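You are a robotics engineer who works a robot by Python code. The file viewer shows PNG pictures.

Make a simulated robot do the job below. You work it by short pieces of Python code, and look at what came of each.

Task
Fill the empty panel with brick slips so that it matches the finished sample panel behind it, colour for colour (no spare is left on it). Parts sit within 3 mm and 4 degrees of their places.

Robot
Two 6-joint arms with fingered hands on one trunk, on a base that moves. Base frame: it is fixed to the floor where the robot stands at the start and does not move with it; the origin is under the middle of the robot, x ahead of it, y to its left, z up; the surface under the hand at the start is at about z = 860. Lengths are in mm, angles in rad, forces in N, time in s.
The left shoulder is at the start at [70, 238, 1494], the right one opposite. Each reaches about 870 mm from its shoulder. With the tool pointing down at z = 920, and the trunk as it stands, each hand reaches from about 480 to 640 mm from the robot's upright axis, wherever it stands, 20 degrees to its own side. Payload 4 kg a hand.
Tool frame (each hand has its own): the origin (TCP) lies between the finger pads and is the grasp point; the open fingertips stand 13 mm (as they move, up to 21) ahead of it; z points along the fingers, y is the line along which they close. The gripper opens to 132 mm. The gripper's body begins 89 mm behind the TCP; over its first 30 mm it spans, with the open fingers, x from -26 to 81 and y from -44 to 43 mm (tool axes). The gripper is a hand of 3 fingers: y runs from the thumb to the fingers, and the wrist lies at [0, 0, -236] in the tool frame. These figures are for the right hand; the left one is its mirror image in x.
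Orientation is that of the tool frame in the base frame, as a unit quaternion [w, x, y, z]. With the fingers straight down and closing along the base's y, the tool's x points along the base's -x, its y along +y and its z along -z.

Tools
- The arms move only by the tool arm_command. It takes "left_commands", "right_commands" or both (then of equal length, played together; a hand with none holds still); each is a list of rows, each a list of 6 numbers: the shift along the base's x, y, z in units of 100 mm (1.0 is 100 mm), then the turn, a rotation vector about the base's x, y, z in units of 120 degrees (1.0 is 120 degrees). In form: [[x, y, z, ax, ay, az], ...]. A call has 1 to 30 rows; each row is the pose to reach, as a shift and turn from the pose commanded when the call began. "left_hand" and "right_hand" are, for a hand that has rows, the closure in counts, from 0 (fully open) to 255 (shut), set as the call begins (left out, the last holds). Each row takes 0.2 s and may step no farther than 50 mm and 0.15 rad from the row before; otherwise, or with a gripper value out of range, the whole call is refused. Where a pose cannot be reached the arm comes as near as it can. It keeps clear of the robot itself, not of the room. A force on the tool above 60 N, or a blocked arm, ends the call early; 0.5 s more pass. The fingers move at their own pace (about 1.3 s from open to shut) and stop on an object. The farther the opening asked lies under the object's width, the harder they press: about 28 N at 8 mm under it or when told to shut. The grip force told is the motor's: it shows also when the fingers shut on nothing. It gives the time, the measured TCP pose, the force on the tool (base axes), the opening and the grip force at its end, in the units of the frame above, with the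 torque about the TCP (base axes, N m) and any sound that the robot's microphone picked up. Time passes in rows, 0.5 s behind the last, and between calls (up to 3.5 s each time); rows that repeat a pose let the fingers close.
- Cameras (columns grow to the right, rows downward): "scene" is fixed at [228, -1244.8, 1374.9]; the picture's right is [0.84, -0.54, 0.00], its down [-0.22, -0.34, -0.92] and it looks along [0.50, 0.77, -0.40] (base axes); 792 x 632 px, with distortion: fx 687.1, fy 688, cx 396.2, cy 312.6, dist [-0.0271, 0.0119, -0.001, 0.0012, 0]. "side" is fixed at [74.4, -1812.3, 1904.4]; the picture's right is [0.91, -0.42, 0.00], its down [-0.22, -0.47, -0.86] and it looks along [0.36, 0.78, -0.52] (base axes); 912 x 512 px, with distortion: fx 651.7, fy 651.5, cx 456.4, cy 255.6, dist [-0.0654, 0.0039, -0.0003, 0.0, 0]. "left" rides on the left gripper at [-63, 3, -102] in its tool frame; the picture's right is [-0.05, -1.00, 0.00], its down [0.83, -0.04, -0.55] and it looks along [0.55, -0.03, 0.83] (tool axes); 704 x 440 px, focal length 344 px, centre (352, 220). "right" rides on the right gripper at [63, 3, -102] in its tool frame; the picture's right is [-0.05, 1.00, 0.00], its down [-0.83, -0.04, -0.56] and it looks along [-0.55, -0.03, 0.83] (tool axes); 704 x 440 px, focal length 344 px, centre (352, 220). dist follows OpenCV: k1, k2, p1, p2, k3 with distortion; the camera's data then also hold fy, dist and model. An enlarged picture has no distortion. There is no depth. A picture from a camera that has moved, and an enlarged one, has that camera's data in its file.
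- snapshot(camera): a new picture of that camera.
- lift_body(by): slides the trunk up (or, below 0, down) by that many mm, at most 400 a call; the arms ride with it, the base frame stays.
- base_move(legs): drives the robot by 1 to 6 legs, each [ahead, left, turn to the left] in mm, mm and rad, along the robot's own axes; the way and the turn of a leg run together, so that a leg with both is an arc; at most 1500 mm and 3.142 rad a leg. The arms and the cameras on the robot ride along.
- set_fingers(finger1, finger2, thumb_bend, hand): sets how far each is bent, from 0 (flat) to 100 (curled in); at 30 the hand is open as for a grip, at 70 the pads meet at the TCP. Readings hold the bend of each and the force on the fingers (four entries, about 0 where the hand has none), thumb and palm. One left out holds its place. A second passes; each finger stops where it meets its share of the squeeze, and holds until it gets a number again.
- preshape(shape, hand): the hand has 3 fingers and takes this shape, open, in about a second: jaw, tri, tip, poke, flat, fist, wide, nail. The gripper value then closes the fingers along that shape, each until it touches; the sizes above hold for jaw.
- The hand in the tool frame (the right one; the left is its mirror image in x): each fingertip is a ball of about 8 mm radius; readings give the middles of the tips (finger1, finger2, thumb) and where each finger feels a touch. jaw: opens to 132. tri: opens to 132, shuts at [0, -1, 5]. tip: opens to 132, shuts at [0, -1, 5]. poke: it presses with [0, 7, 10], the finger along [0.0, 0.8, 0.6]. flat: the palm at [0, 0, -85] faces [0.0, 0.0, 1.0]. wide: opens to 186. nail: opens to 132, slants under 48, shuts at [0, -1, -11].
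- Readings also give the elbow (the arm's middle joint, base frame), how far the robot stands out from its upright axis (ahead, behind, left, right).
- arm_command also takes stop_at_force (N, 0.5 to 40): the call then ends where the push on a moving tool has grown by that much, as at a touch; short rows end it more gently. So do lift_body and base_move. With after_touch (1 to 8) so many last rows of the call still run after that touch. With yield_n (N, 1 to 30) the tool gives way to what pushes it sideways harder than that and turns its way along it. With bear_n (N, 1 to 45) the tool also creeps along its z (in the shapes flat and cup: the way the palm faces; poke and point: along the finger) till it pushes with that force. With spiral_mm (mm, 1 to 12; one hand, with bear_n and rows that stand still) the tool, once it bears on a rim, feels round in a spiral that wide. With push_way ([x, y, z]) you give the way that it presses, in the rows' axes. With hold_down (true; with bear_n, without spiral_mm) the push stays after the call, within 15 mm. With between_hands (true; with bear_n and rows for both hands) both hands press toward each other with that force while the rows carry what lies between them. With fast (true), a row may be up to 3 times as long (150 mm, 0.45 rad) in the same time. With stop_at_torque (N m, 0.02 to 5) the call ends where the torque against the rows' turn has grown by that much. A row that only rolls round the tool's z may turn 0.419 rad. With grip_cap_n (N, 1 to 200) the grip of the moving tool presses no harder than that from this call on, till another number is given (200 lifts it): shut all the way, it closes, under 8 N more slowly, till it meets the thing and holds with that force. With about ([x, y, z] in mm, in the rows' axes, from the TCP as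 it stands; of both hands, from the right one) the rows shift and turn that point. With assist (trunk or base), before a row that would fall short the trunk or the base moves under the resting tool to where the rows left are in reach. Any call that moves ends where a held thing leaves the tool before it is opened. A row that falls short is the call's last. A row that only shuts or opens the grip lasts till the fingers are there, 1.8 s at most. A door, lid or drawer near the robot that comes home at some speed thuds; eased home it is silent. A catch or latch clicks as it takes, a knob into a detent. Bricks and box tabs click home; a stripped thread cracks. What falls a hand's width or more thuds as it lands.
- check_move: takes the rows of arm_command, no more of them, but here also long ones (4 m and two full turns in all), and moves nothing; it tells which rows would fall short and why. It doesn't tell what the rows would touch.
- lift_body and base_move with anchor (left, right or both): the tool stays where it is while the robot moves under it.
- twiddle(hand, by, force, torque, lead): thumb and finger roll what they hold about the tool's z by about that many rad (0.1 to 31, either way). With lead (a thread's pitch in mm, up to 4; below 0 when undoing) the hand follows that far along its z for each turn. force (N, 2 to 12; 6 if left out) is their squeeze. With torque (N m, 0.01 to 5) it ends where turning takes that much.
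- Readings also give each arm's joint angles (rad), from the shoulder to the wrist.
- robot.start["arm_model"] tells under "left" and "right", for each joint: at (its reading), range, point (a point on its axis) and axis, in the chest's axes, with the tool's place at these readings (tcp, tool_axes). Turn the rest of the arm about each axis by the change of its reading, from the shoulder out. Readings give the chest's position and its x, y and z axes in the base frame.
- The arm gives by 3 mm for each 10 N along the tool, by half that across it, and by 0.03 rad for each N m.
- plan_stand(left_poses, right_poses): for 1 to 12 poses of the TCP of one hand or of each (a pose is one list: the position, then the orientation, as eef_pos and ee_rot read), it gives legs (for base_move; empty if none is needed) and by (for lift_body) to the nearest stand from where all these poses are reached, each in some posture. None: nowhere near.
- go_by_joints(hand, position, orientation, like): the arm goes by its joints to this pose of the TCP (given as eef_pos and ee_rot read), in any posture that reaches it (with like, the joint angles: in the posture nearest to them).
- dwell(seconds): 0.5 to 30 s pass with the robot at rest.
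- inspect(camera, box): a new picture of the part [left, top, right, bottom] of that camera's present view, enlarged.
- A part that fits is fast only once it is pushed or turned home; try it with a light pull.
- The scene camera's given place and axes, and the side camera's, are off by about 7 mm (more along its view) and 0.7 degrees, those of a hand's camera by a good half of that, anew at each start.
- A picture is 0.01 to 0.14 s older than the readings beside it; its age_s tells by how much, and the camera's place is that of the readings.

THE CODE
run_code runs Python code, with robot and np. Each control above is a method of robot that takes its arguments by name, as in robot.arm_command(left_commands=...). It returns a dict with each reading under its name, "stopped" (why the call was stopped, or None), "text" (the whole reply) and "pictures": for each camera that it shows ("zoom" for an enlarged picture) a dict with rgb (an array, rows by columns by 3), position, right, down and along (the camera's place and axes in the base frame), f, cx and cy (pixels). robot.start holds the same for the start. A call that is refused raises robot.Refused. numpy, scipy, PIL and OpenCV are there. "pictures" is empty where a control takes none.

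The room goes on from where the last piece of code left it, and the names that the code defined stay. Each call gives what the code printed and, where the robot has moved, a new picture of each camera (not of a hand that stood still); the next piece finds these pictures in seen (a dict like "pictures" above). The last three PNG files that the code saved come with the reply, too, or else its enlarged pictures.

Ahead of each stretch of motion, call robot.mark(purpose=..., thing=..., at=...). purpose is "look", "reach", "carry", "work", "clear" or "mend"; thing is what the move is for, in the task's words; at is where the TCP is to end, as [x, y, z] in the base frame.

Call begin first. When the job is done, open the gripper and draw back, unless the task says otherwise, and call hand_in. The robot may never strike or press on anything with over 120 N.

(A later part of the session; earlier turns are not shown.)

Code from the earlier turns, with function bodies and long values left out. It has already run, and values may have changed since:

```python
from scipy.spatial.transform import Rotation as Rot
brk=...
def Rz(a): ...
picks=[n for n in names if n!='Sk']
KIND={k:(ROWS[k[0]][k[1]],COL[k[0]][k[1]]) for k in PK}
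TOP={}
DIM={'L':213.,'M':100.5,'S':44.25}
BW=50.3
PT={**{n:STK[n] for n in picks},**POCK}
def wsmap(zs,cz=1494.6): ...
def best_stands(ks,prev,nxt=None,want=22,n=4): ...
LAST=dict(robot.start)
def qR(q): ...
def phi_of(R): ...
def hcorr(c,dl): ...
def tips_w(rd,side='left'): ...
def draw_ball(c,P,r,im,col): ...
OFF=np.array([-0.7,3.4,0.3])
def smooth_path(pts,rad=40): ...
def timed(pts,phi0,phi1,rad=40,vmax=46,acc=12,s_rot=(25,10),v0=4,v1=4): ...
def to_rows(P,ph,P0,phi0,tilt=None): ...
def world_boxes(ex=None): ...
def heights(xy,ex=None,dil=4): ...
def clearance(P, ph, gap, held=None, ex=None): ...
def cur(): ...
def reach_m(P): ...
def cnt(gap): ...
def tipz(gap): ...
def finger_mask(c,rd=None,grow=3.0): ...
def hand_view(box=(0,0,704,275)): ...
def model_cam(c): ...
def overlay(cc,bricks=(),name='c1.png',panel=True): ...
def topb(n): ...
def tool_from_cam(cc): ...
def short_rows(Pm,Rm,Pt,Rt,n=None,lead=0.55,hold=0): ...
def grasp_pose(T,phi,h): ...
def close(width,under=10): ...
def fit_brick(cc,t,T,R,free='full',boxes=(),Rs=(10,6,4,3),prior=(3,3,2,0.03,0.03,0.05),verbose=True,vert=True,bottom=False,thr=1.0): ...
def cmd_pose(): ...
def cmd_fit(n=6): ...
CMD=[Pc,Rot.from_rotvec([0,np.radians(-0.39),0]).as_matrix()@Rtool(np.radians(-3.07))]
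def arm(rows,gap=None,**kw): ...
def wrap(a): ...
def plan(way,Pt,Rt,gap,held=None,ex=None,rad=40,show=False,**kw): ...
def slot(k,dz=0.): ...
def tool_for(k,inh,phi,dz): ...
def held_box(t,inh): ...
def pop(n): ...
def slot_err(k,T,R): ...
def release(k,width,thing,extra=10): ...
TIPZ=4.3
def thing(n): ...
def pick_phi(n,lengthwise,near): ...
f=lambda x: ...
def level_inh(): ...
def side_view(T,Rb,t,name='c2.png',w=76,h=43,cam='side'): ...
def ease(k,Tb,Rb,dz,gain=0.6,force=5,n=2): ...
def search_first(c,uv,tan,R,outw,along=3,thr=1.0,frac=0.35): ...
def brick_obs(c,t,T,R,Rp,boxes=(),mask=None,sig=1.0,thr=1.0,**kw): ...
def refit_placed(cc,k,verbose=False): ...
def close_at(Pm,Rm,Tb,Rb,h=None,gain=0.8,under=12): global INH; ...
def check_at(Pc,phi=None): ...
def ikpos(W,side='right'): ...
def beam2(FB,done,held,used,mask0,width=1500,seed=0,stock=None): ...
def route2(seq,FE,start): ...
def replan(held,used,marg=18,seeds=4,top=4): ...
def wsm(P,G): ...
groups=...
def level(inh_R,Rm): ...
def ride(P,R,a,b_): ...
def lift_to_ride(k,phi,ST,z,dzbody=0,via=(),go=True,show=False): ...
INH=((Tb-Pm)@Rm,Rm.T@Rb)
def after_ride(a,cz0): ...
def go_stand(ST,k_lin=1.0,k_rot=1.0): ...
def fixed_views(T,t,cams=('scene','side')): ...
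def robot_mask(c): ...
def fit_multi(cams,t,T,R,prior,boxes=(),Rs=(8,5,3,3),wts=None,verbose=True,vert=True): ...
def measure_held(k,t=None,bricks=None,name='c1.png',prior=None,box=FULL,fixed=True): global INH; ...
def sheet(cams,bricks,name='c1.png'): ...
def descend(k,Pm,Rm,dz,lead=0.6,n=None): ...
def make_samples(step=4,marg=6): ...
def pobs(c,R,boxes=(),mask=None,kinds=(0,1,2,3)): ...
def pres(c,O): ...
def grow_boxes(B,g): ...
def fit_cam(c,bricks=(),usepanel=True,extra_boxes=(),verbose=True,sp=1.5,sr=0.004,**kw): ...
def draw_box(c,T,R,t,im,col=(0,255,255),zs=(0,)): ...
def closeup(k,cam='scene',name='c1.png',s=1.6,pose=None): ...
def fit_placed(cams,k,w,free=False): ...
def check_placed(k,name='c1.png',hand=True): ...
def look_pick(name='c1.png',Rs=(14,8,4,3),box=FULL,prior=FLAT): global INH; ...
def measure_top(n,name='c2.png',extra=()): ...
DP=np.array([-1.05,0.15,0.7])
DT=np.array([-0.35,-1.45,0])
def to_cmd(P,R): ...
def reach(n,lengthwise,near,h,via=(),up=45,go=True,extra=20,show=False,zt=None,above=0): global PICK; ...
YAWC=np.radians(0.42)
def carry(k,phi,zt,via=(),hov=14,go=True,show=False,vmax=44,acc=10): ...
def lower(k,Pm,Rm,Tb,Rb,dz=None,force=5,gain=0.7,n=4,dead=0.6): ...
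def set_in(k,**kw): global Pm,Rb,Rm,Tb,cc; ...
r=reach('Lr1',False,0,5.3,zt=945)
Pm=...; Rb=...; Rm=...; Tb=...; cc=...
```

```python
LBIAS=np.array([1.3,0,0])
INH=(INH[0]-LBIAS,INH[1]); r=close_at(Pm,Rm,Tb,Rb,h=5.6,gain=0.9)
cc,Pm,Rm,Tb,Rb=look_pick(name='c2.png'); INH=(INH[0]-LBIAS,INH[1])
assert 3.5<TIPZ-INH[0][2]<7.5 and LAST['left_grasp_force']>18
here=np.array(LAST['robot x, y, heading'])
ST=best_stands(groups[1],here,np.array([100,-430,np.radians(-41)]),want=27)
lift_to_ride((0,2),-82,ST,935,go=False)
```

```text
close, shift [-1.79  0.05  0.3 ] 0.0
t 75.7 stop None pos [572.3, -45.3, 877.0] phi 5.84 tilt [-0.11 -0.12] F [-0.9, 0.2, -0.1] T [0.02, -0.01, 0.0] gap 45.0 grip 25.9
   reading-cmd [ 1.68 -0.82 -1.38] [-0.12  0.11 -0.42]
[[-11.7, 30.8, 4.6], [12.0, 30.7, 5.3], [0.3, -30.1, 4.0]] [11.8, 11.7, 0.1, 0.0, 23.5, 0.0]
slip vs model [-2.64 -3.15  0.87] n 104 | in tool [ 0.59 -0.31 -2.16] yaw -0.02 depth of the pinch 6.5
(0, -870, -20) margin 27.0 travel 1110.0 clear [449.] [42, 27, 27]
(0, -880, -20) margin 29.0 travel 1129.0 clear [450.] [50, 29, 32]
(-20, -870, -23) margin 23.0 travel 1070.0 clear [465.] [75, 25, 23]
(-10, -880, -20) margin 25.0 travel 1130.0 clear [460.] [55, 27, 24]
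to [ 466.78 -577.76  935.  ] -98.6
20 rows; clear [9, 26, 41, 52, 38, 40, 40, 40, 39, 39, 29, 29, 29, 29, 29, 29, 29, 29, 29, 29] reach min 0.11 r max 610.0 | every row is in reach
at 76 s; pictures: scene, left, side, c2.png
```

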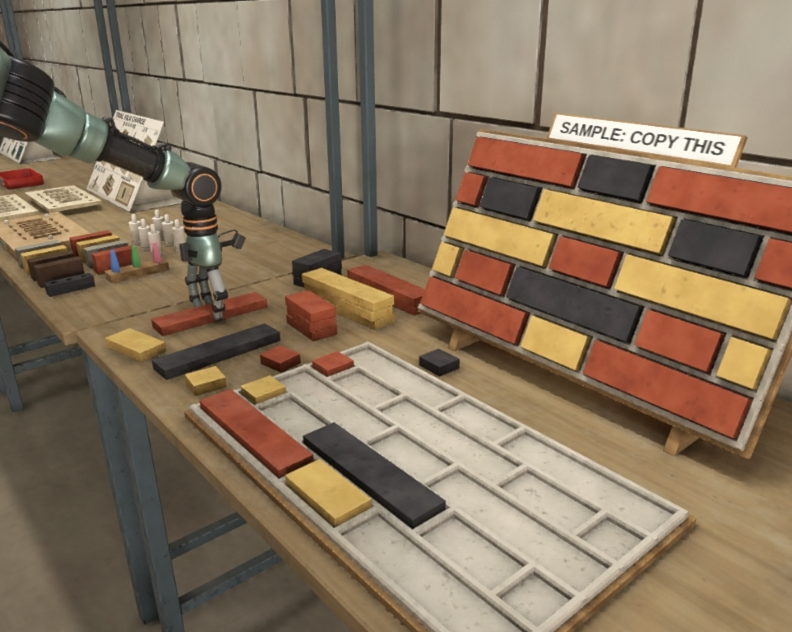

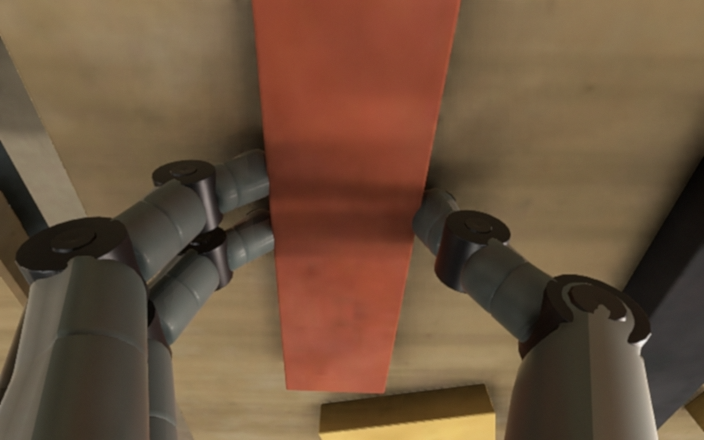

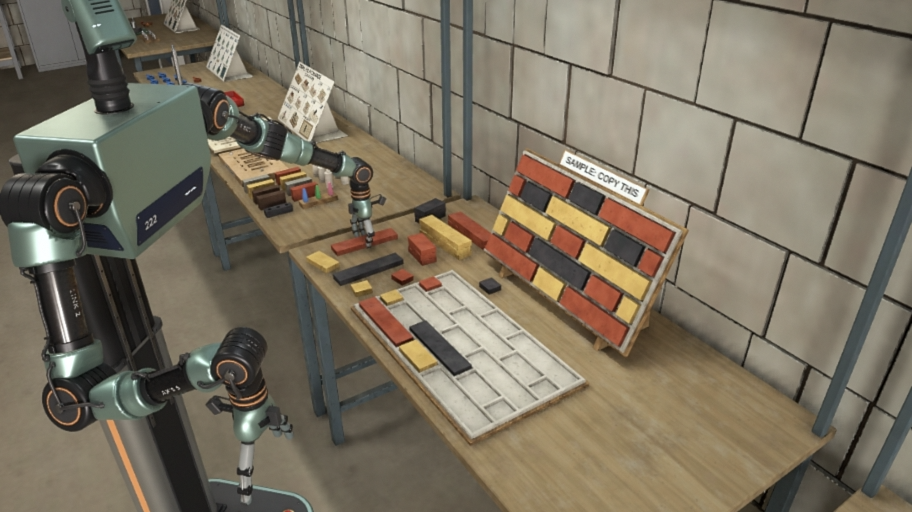

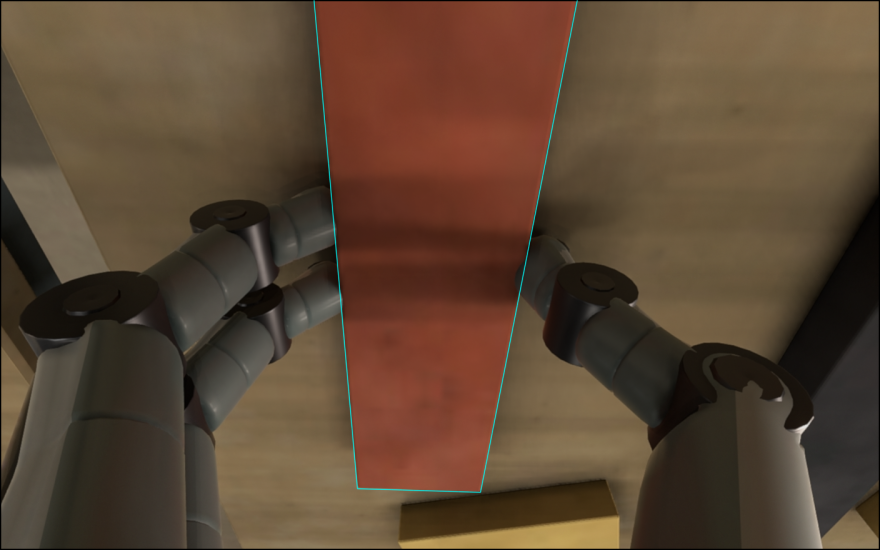

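```python
def approach(k,phi,hov=14):
    Pt,Rt=tool_for(k,INH,np.radians(phi),hov); Pt=to_cmd(Pt,Rt); Rt=Rz(YAWC)@Rt
    D=Pt-CMD[0]; n=max(4,int(np.ceil(np.sqrt(np.linalg.norm(D)/1.5)))); rows=short_rows(CMD[0],CMD[1],Pt,Rt,n=n,lead=0.65); print('approach',D)
    txt=robot.check_move(left_commands=rows)['text'].split('\n')[0]
    if not txt.startswith('every'): print(txt); return None
    return arm(rows)
def margins_here(ks): 
    st=np.array(LAST['robot x, y, heading']); print({str(k):int(wsm(PT[k]+OFF,st)[0]) for k in ks})
ST=np.array([0,-878,np.radians(-20)])
r=lift_to_ride((0,2),-82,ST,935)
if r and r['stopped'] is None:
    r=go_stand(ST,0.99,1.0); margins_here(groups[1])
    r=approach((0,2),-82,15)
    if r: cc,Pm,Rm,Tb,Rb=measure_held((0,2))
```

```text
to [ 469.02 -570.08  935.  ] -98.6
20 rows; clear [9, 26, 41, 52, 38, 40, 40, 40, 40, 39, 29, 29, 29, 29, 29, 29, 29, 29, 29, 29] reach min 0.11 r max 610.0 | every row is in reach
t 80.9 stop None pos [471.7, -571.7, 932.7] phi -98.67 tilt [-0.31  0.19] F [0.0, -0.1, -3.8] T [-0.01, -0.01, 0.01] gap 45.2 grip 23.2
   reading-cmd [ 2.68 -1.62 -2.3 ] [ 0.01  0.19 -0.11]
[10.9, 11.1, 0.1, 0.0, 21.9, 0.0]
stand 1.4 -868.0 -20.57 stop None
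asked [  53.06 -398.57   16.27] got [  55.  -392.6   15.7]
t 83.5 stop None pos [532.2, -814.2, 933.7] phi -82.62 tilt [-0.32 -0.02] F [-0.5, 0.2, -3.2] T [0.01, 0.03, -0.02] gap 45.2 grip 22.9
cmd [ 532.79 -816.43  932.87] (rode) [ 530.15 -817.74  935.  ] reading-cmd [-0.59  2.23  0.83] [-0.16  0.16  0.24]
{'(0, 2)': 46, 'Sy': 20, '(1, 4)': 32}
approach [ -7.01  -6.45 -29.04]
t 84.8 stop None pos [527.3, -820.8, 902.6] phi -81.65 tilt [-0.5   0.13] F [0.1, 0.3, -3.2] T [-0.03, -0.02, 0.02] gap 45.2 grip 23.4
   reading-cmd [ 1.52  2.08 -1.24] [-0.01  0.33  0.22]
cam [ 2.7  -0.84 -1.44] [0.13 0.55 0.17] n [11, 14, 14, 37] [31, 17] med [0.2, 0.2, 0.33166247903553997, 0.3] sd [0.61 0.15 0.68]
hand cam only [-2.09 -0.08 13.36] [-1.33  0.03  0.82]
fixed only    [-1.07 -0.51 13.1 ] [-0.37 -0.05  0.57]
multi [-0.13 -0.91 -0.56] [ 0.17 -0.98 -0.15] n [70, 117, 129] med [0.54, 0.15, 0.13] sd [0.04 0.08 0.06] [0.04 0.12 0.03]
in hand [ 0.01 -0.57 -0.87] | OFF THE POCKET (u,v,z) [-1.2  -0.32 12.8 ] deg [-0.34  0.07  0.67]
   camera-cmd [ 2.3   0.87 -1.63] [0.05 1.01 0.4 ]
at 85 s; pictures: scene, right, left, side, c1.png
```

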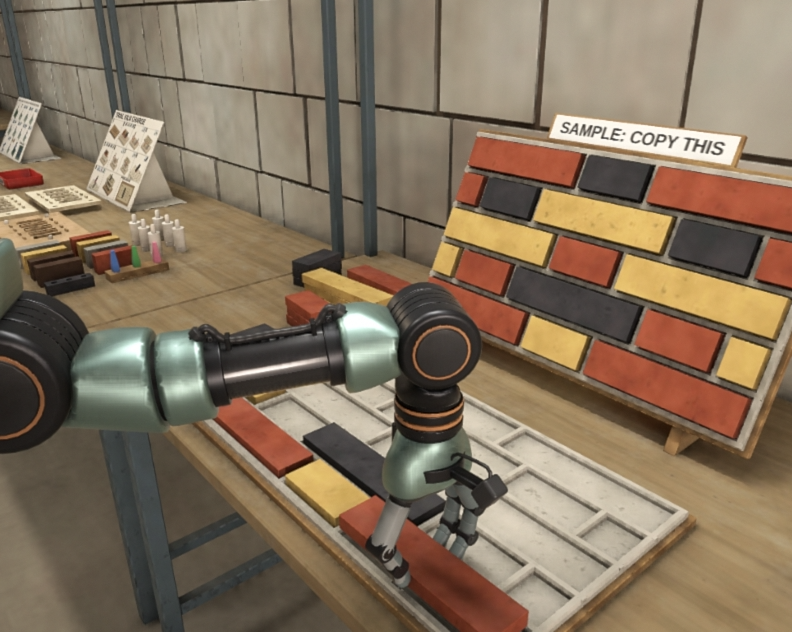

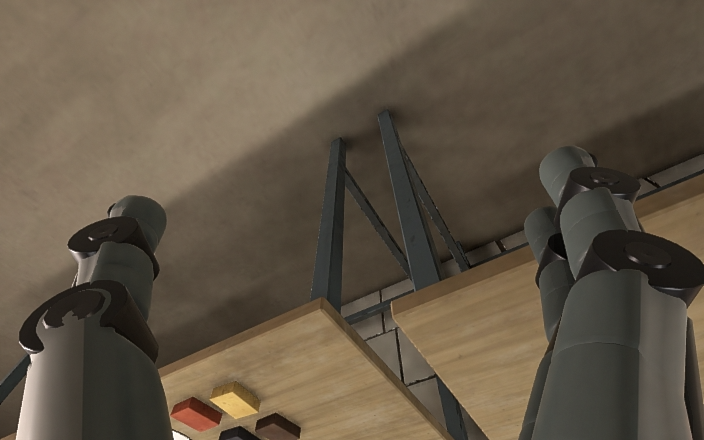

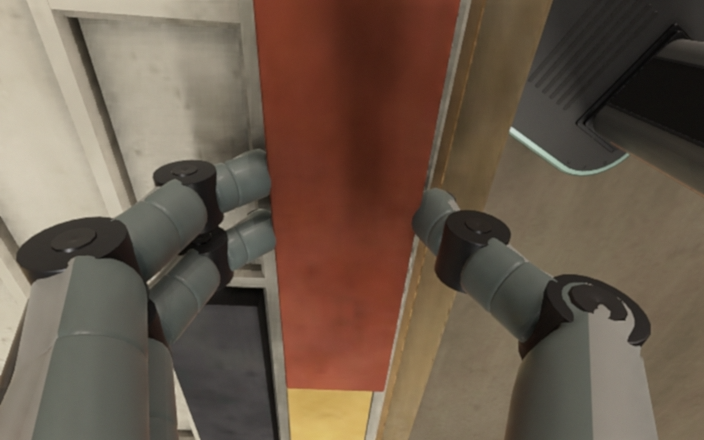

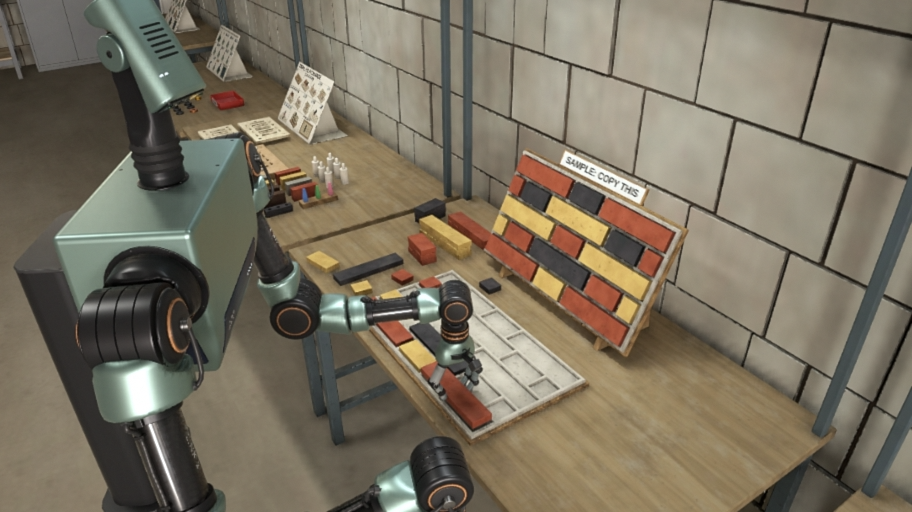

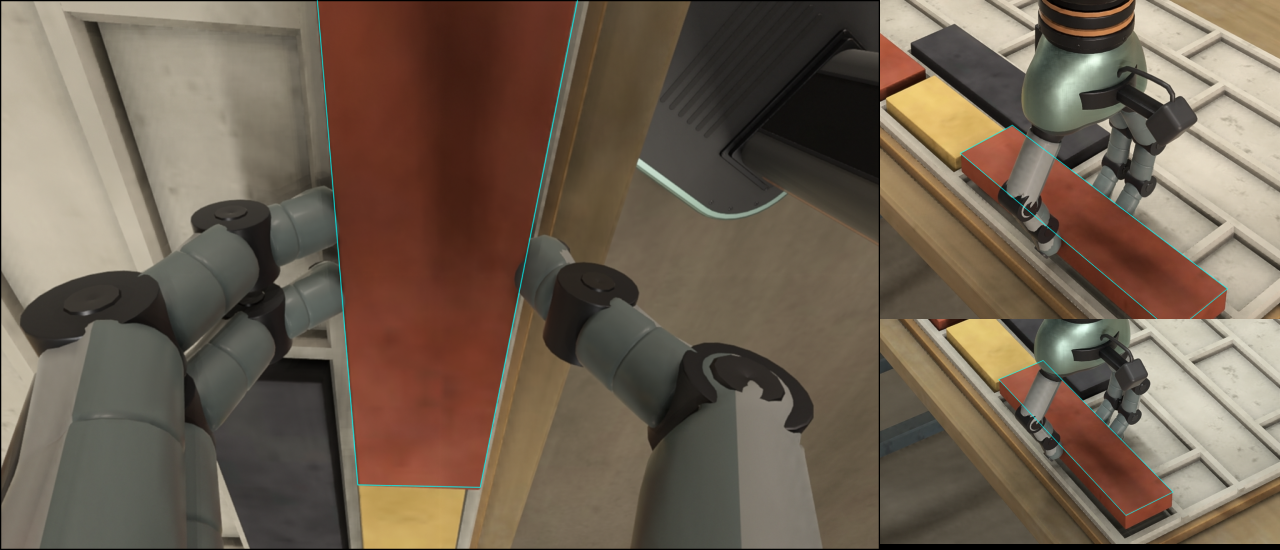

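```python
YAWC=0.
set_in((0,2),n=5)
```

```text
lower [ 0.34 -0.8  -9.63] [ 0.    0.   -0.47] to dz 3.2
t 86.0 stop None pos [526.7, -821.4, 894.7] phi -81.65 tilt [-0.5   0.13] F [0.5, 0.4, -1.1] T [-0.01, 0.01, -0.07] gap 45.2 grip 23.8
   reading-cmd [0.58 2.28 0.5 ] [-0.01  0.33  0.69]
[10.9, 11.5, 0.0, 0.0, 21.6, 0.1]
cam [ 0.13 -1.3  -3.12] [0.02 0.12 0.11] n [9, 8, 9, 37] [25, 16] med [0.17320508075688773, 0.1, 0.469041575982343, 0.2] sd [0.53 0.21 0.18]
hand cam only [-1.95 -0.54  5.41] [-0.99 -0.33  0.52]
fixed only    [ 0.36 -0.66  4.54] [-0.57  0.46  0.23]
multi [ 0.06 -2.45 -0.71] [ 0.88 -0.33 -0.22] n [95, 115, 130] med [0.27, 0.14, 0.18] sd [0.03 0.08 0.06] [0.04 0.13 0.03]
in hand [-0.81 -0.27 -1.8 ] | OFF THE POCKET (u,v,z) [ 0.49 -0.82  4.7 ] deg [-0.54  0.49  0.3 ]
   camera-cmd [ 1.28  0.7  -1.02] [0.02 0.49 0.69]
t 87.5 stop None pos [527.8, -823.4, 892.9] phi -81.65 tilt [-0.48 -0.04] F [-0.4, 0.1, 0.2] T [-0.03, 0.0, -0.01] gap 60.7 grip 0.1
   reading-cmd [ 1.68  0.28 -1.3 ] [-0.17  0.32  0.69]
[[-12.2, 38.5, 5.0], [11.7, 39.3, 5.3], [0.3, -39.3, 4.1]] [0.0, 0.0, 0.1, 0.0, 0.0, 0.0]
cam [ 1.65 -0.59 -1.15] [-0.01  0.7   0.12] n [8, 10, 11, 44] [25, 19] med [0.17320508075688773, 0.31622776601683794, 0.5196152422706632, 0.3] sd [0.35 0.23 0.15]
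PLACED (0, 2) flat fit [-0.26 -0.78] -0.08 [(106, 1.69), (86, 0.26), (128, 0.22)] | free fit [-0.14 -0.5  -0.6 ] [0.21 0.39 0.21]
at 88 s; pictures: scene, left, side, c1.png
```

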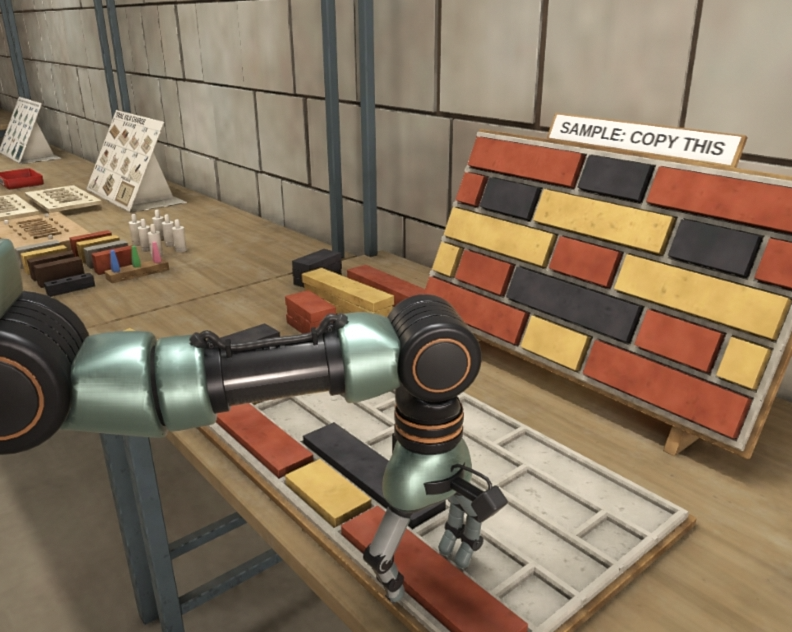

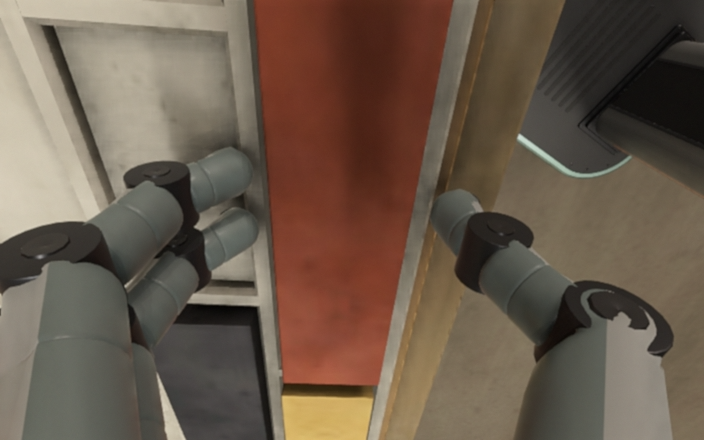

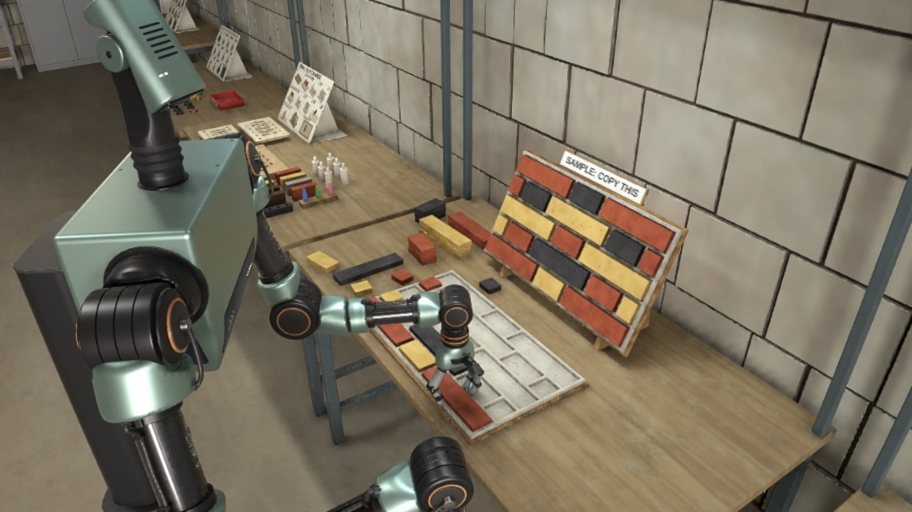

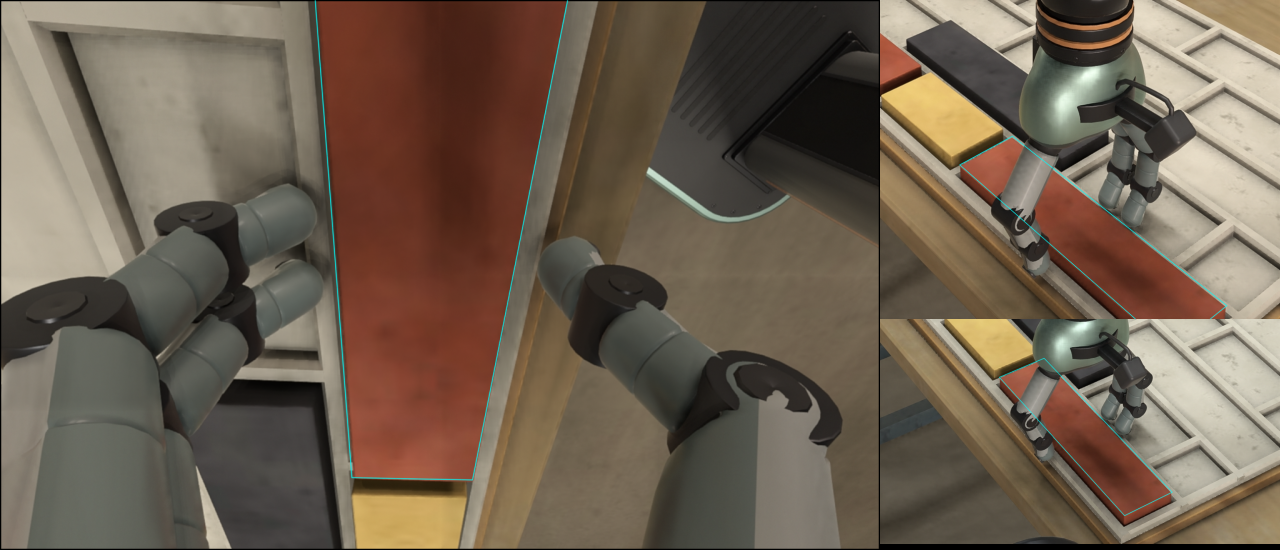

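```python
r=reach('Sy',True,0,4.8,zt=932,extra=17)
if r: cc,Pm,Rm,Tb,Rb=look_pick(box=(0,0,704,330))
```

```text
to [ 477.91 -300.12  879.02] phi 0.4
18 rows; clear [12, 26, 35, 29, 29, 29, 29, 29, 29, 29, 29, 29, 29, 26, 27, 32, 14, 6] reach min 0.09 r max 600.0 | every row is in reach
t 92.2 stop None pos [476.4, -300.0, 880.6] phi 0.8 tilt [ 0.12 -0.11] F [-0.1, -0.5, 0.1] T [-0.01, -0.01, 0.02] gap 61.0 grip 0.1
   reading-cmd [-1.51  0.12  1.58] [-0.11 -0.11  0.43]
slip vs model [-1.2  -1.27  0.43] n 81 | in tool [-0.24  1.41  1.39] yaw 0.19 depth of the pinch 2.9
at 92 s; pictures: scene, left, side, c1.png
```

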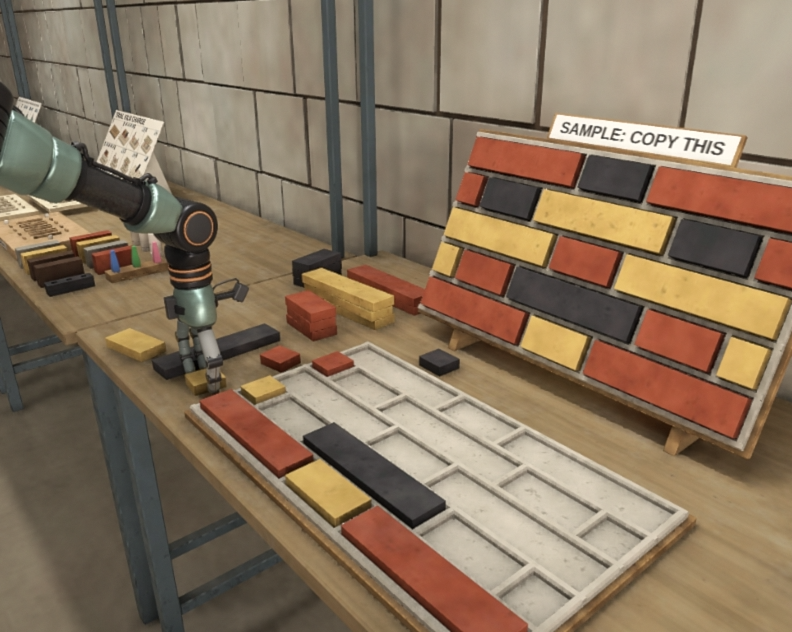

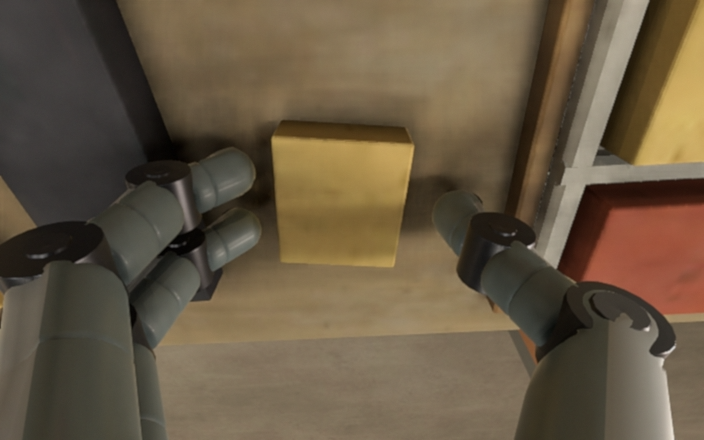

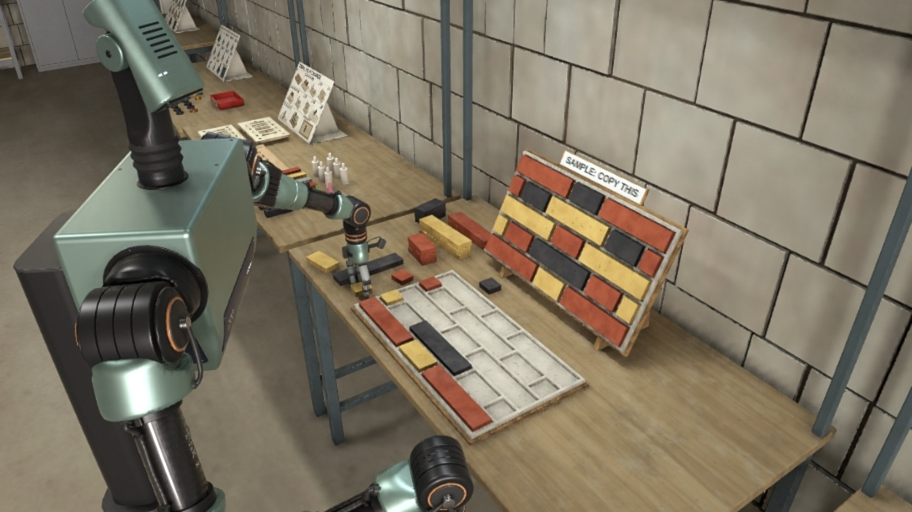

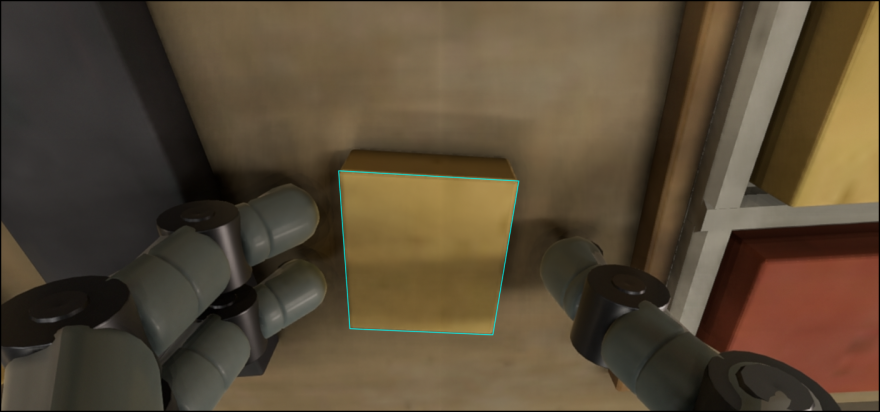

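```python
r=close(44.25,11)
cc,Pm,Rm,Tb,Rb=look_pick(box=(0,0,704,330),name='c2.png')
assert 2.4<TIPZ-INH[0][2]<7.5 and LAST['left_grasp_force']>12
r=carry((1,4),8,930,hov=13)
if r: cc,Pm,Rm,Tb,Rb=measure_held((1,4))
```

```text
t 93.5 stop None pos [476.6, -300.2, 880.3] phi 0.92 tilt [ 0.12 -0.23] F [-1.2, 0.2, -0.2] T [0.02, 0.0, 0.02] gap 40.0 grip 26.0
   reading-cmd [-1.31 -0.08  1.28] [-0.23 -0.12  0.55]
[[-12.4, 28.3, 4.8], [11.3, 27.8, 5.4], [0.3, -26.8, 3.1]] [13.0, 12.9, 0.0, 0.0, 25.9, 0.0]
slip vs model [-0.66 -2.83  0.9 ] n 36 | in tool [-0.51  0.05  0.7 ] yaw 0.22 depth of the pinch 3.6
to [ 600.09 -899.82  904.7 ] phi 8.0 tilt [ 0.14 -0.33]
21 rows; clear [7, 23, 37, 32, 20, 21, 21, 21, 21, 21, 21, 21, 21, 21, 21, 31, 30, 28, 22, 12, 6] reach min 0.11 r max 596.0 | every row is in reach
t 98.9 stop None pos [599.6, -900.3, 904.8] phi 8.38 tilt [ 0.49 -0.42] F [0.2, 0.6, -0.7] T [-0.01, -0.02, -0.02] gap 39.6 grip 23.2
   reading-cmd [-0.49 -0.48  0.1 ] [-0.09 -0.34  0.42]
[10.6, 10.6, 0.0, 0.0, 21.2, 0.0]
cam [-1.34 -1.01 -1.91] [ 0.13 -0.02 -0.03] n [39, 44, 45, 4] [15] med [0.17320508075688773, 0.34641016151377546, 0.1414213562373095, 0.34641016151377546] sd [0.24 0.26 0.29]
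hand cam only [ 3.07 -2.03 11.14] [-1.02  0.38 -0.08]
fixed only    [ 2.11 -1.14 10.99] [ 0.71 -2.47 -0.8 ]
multi [0.16 0.26 0.73] [-1.37 -1.57  0.1 ] n [38, 21, 21] med [0.88, 0.28, 0.37] sd [0.08 0.1  0.09] [0.42 0.25 0.23]
in hand [-0.82 -0.17  0.87] | OFF THE POCKET (u,v,z) [ 2.84 -1.83 11.87] deg [ 0.35 -1.19  0.02]
   camera-cmd [-1.28 -1.65 -1.68] [ 0.13 -0.24  0.44]
at 99 s; pictures: scene, left, side, c2.png, c1.png
```

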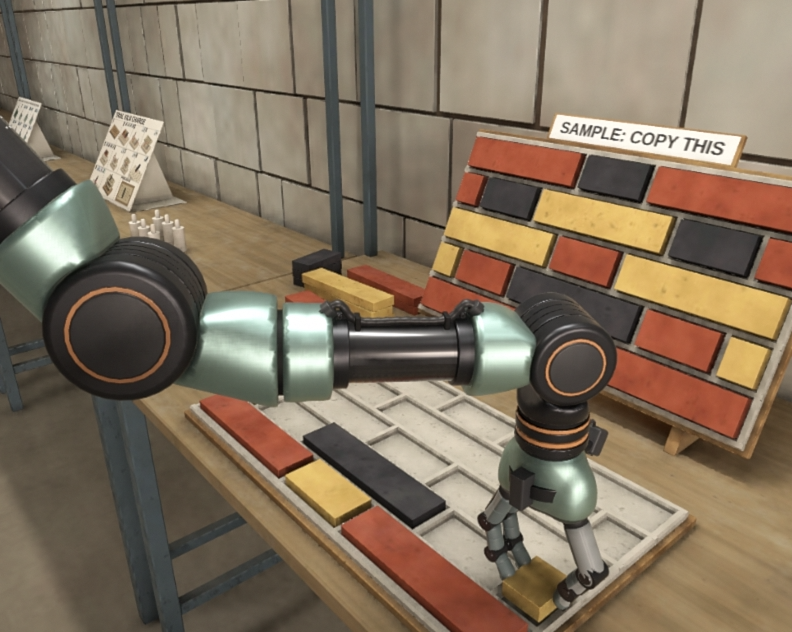

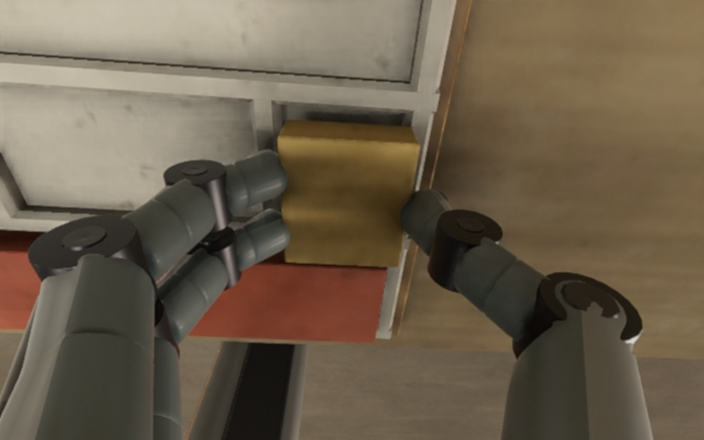

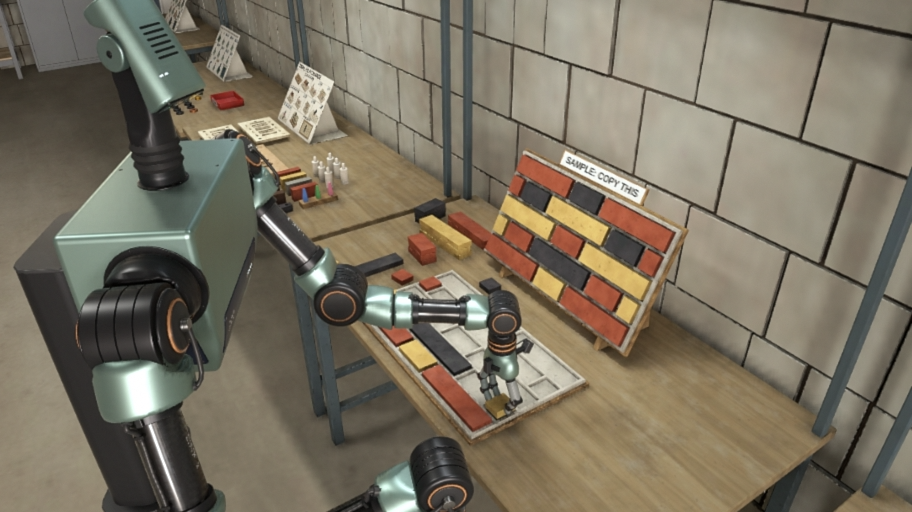

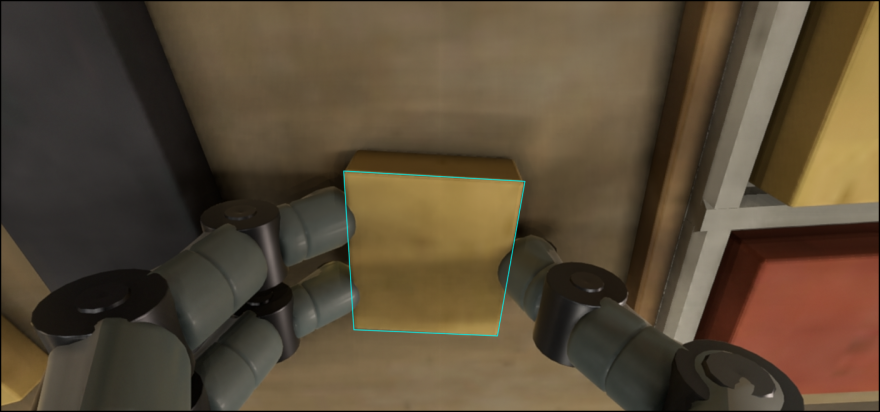

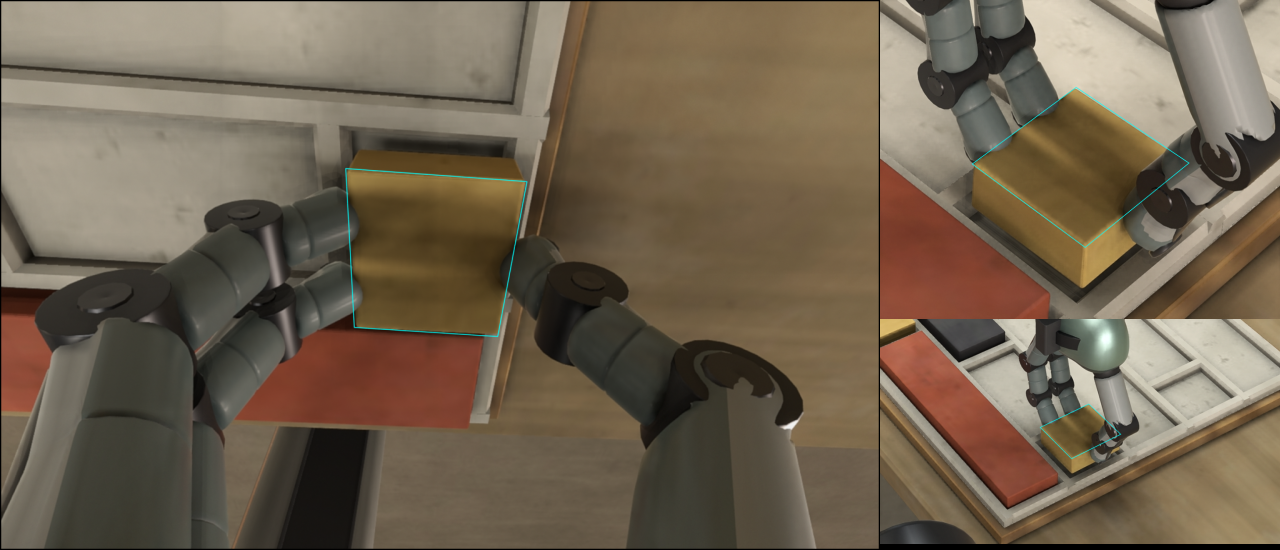

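```python
set_in((1,4),n=5,gain=0.85)
```

```text
lower [  1.22   2.6  -10.44] [0. 0. 0.] to dz 1.4
t 100.4 stop None pos [600.9, -895.5, 893.7] phi 8.38 tilt [ 0.49 -0.42] F [0.2, -0.3, -0.9] T [-0.02, -0.03, 0.0] gap 39.6 grip 22.7
   reading-cmd [-0.41  1.72 -0.56] [-0.09 -0.34  0.42]
[10.5, 10.6, 0.0, 0.0, 21.3, 0.0]
cam [-0.21 -2.42 -0.15] [ 0.09 -0.21 -0.07] n [38, 42, 39, 9] [31] med [0.1414213562373095, 0.3, 0.22360679774997896, 2.569046515733026] sd [0.28 0.36 0.41]
hand cam only [0.72 0.09 1.92] [-0.89 -0.43  0.43]
fixed only    [-0.54  0.68  1.64] [ 0.75 -1.69 -0.11]
multi [-0.11  0.12  0.56] [-0.1  -1.55  0.24] n [42, 38, 23] med [0.12, 0.22, 0.5] sd [0.05 0.05 0.06] [0.18 0.14 0.12]
in hand [-0.6  -0.34  0.96] | OFF THE POCKET (u,v,z) [ 0.59 -0.    2.48] deg [ 0.64 -0.75  0.66]
   camera-cmd [-0.8  -1.58 -0.54] [ 0.09 -0.4   0.47]
t 101.5 stop None pos [601.0, -895.9, 893.7] phi 8.38 tilt [ 0.49 -0.42] F [-0.6, -0.5, -0.1] T [0.06, -0.01, 0.01] gap 54.2 grip 0.0
   reading-cmd [-0.31  1.32 -0.56] [-0.09 -0.34  0.42]
[[-11.6, 35.6, 5.7], [12.2, 34.2, 5.2], [-0.1, -36.0, 4.4]] [0.0, 0.0, 0.0, 0.1, 0.0, 0.0]
cam [-0.73 -2.3  -1.  ] [ 0.21 -0.14 -0.09] n [38, 39, 38, 14] [31] med [0.1414213562373095, 0.36055512754639896, 0.22360679774997896, 2.6095976701399777] sd [0.23 0.36 0.3 ]
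PLACED (1, 4) flat fit [ 0.71 -0.25] 0.37 [(62, 1.7), (49, 0.07), (42, 0.21)] | free fit [ 0.77 -0.78  0.38] [ 0.56 -0.65 -0.03]
at 102 s; pictures: scene, left, side, c1.png
```

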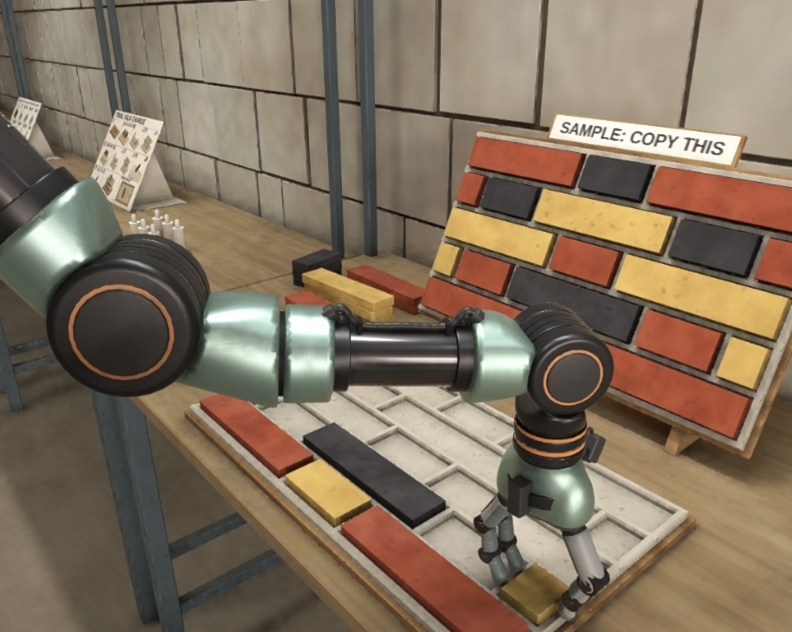

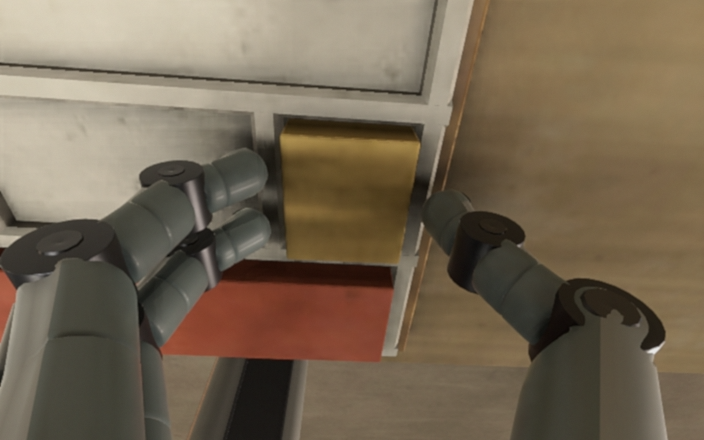

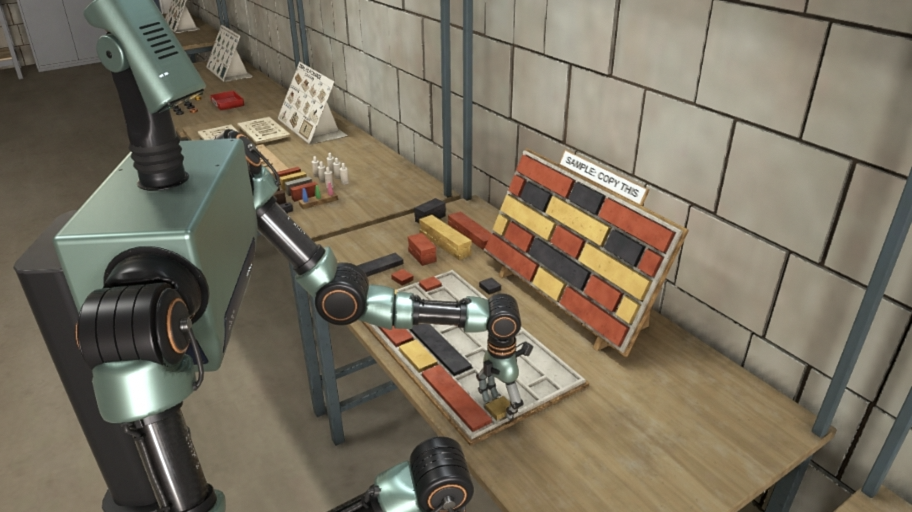

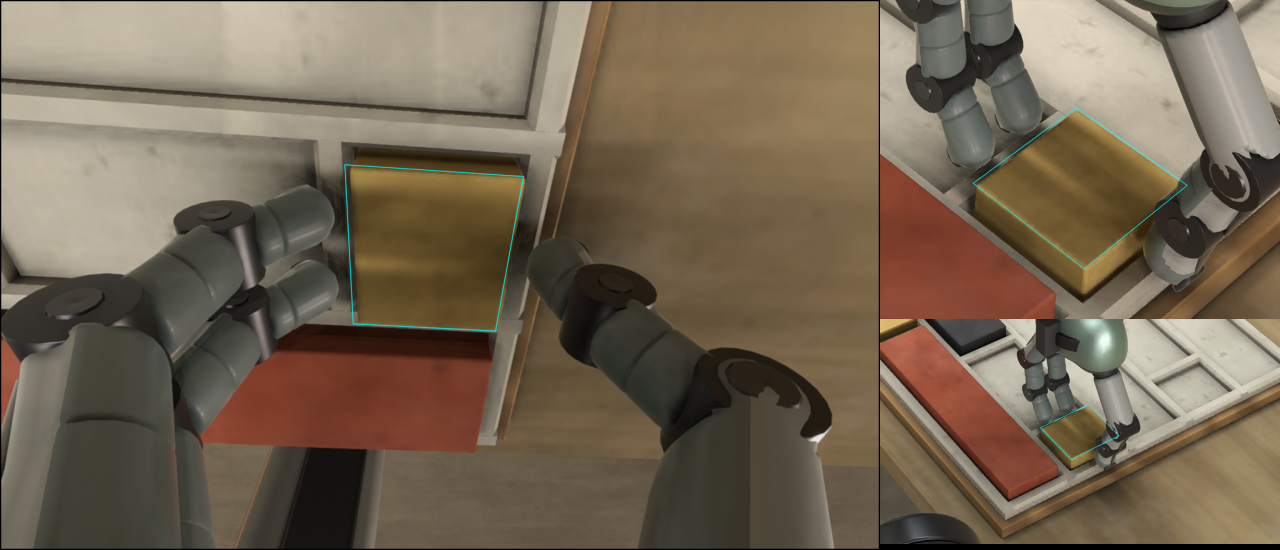

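```python
WS=wsmap((888,948),1455)
picks=[n for n in picks if n not in ('Lr1','Sy','Lk','My')]
cand=replan(None,(2,0),marg=16,seeds=3,top=3)
```

```text
7 2049 | Ly (32) Mr (21) Ly (20) Mr (11) Ly | (22) Mr | (13) Sr (34) | Mk (41) Lr2 (40) Mk (31) Lr2 | (42) | Mk | (33) 
     [(100, -430, -41), (100, -610, -35), (90, -850, -26), (210, -420, -38), (230, -510, -44), (220, -430, -35), (210, -470, -47)]
7 2123 | Ly (32) Mr (21) Ly (20) Ly | (22) Mr | (13) Sr (34) | Mk (41) Lr2 (40) Mk (31) Lr2 | (42) | Mk | (33) Mr (11) 
     [(100, -430, -41), (100, -610, -35), (90, -850, -26), (210, -420, -38), (230, -510, -44), (250, -470, -32), (120, -640, -32)]
8 1858 | Ly (32) Mr (21) Ly (20) | Mk (41) Lr2 (40) Mk (31) Lr2 | (42) Ly | (22) Mr | (13) Sr (34) | Mr (11) | Mk | (33) 
     [(100, -430, -41), (210, -420, -38), (180, -590, -38), (110, -670, -35), (90, -850, -26), (160, -680, -26), (250, -480, -29), (210, -470, -47)]
at 102 s; pictures: none, as the robot has not moved
```

```python
def swing_for_pick(n,lengthwise,near,ST,z,extra=20,via=(),go=True):
    """raise the empty hand to where, after the drive to ST, it stands over the stack"""
    here=np.array(LAST['robot x, y, heading']); t=brk[n]['t']; w=DIM[t] if lengthwise else BW
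    Pt,Rt=grasp_pose(TOP[n],pick_phi(n,lengthwise,near),5); Pf=to_cmd(Pt,Rt); Pt=Pf.copy(); Pt[2]=z; Pt,Rt=ride(Pt,Rt,ST,here); print('to',Pt,np.degrees(phi_of(Rt)).round(1))
    way=[np.r_[CMD[0][:2],z]]+[np.array(v,float) for v in via]
    rows,ok=plan(way,Pt,Rt,w+extra,rad=[((z-CMD[0][2])*0.7,110)]+[150]*len(via),v0=5,v1=4,s_rot=(22,0))
    if ok and go:
        robot.mark(purpose='reach',thing=thing(n),at=[float(v) for v in Pf]); return arm(rows,w+extra)
def down_to(n,lengthwise,near,h,extra=20):
    global PICK
    t=brk[n]['t']; w=DIM[t] if lengthwise else BW; phi=pick_phi(n,lengthwise,near); PICK=dict(n=n,t=t,w=w,phi=phi,h=h)
    Pt,Rt=grasp_pose(TOP[n],phi,h); Pt=to_cmd(Pt,Rt); D=Pt-CMD[0]; nn=max(5,int(np.ceil(np.sqrt(np.linalg.norm(D)/1.3)))); rows=short_rows(CMD[0],CMD[1],Pt,Rt,n=nn,lead=0.42); print('down',D)
    P=CMD[0]+np.array(rows)[:,:3]*100; print('clear',clearance(P,np.full(len(P),phi),w+extra).round(0))
    txt=robot.check_move(left_commands=rows)['text'].split('\n')[0]
    if not txt.startswith('every'): print(txt); return None
    return arm(rows,w+extra)
g3=['Ly',(3,2),'Mr',(2,1),(2,0),(1,1)]
ST=best_stands(g3,np.array(LAST['robot x, y, heading']),np.array([100,-610,np.radians(-35)]),want=25)
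swing_for_pick('Ly',False,-80,ST,948,go=False)
```

```text
(100, -430, -41) margin 22.0 travel 814.0 clear [260.] [24, 27, 24, 21, 103, 51]
(110, -480, -38) margin 16.0 travel 676.0 clear [263.] [16, 55, 18, 19, 111, 61]
(100, -420, -41) margin 21.0 travel 833.0 clear [253.] [26, 21, 30, 20, 97, 44]
(100, -440, -41) margin 18.0 travel 794.0 clear [264.] [22, 34, 17, 26, 110, 58]
to [ 563.29 -367.82  948.  ] -58.2
16 rows; clear [12, 31, 35, 43, 45, 45, 45, 45, 45, 45, 45, 55, 55, 45, 45, 45] reach min 0.12 r max 595.0 | every row is in reach
at 102 s; pictures: scene, side
```

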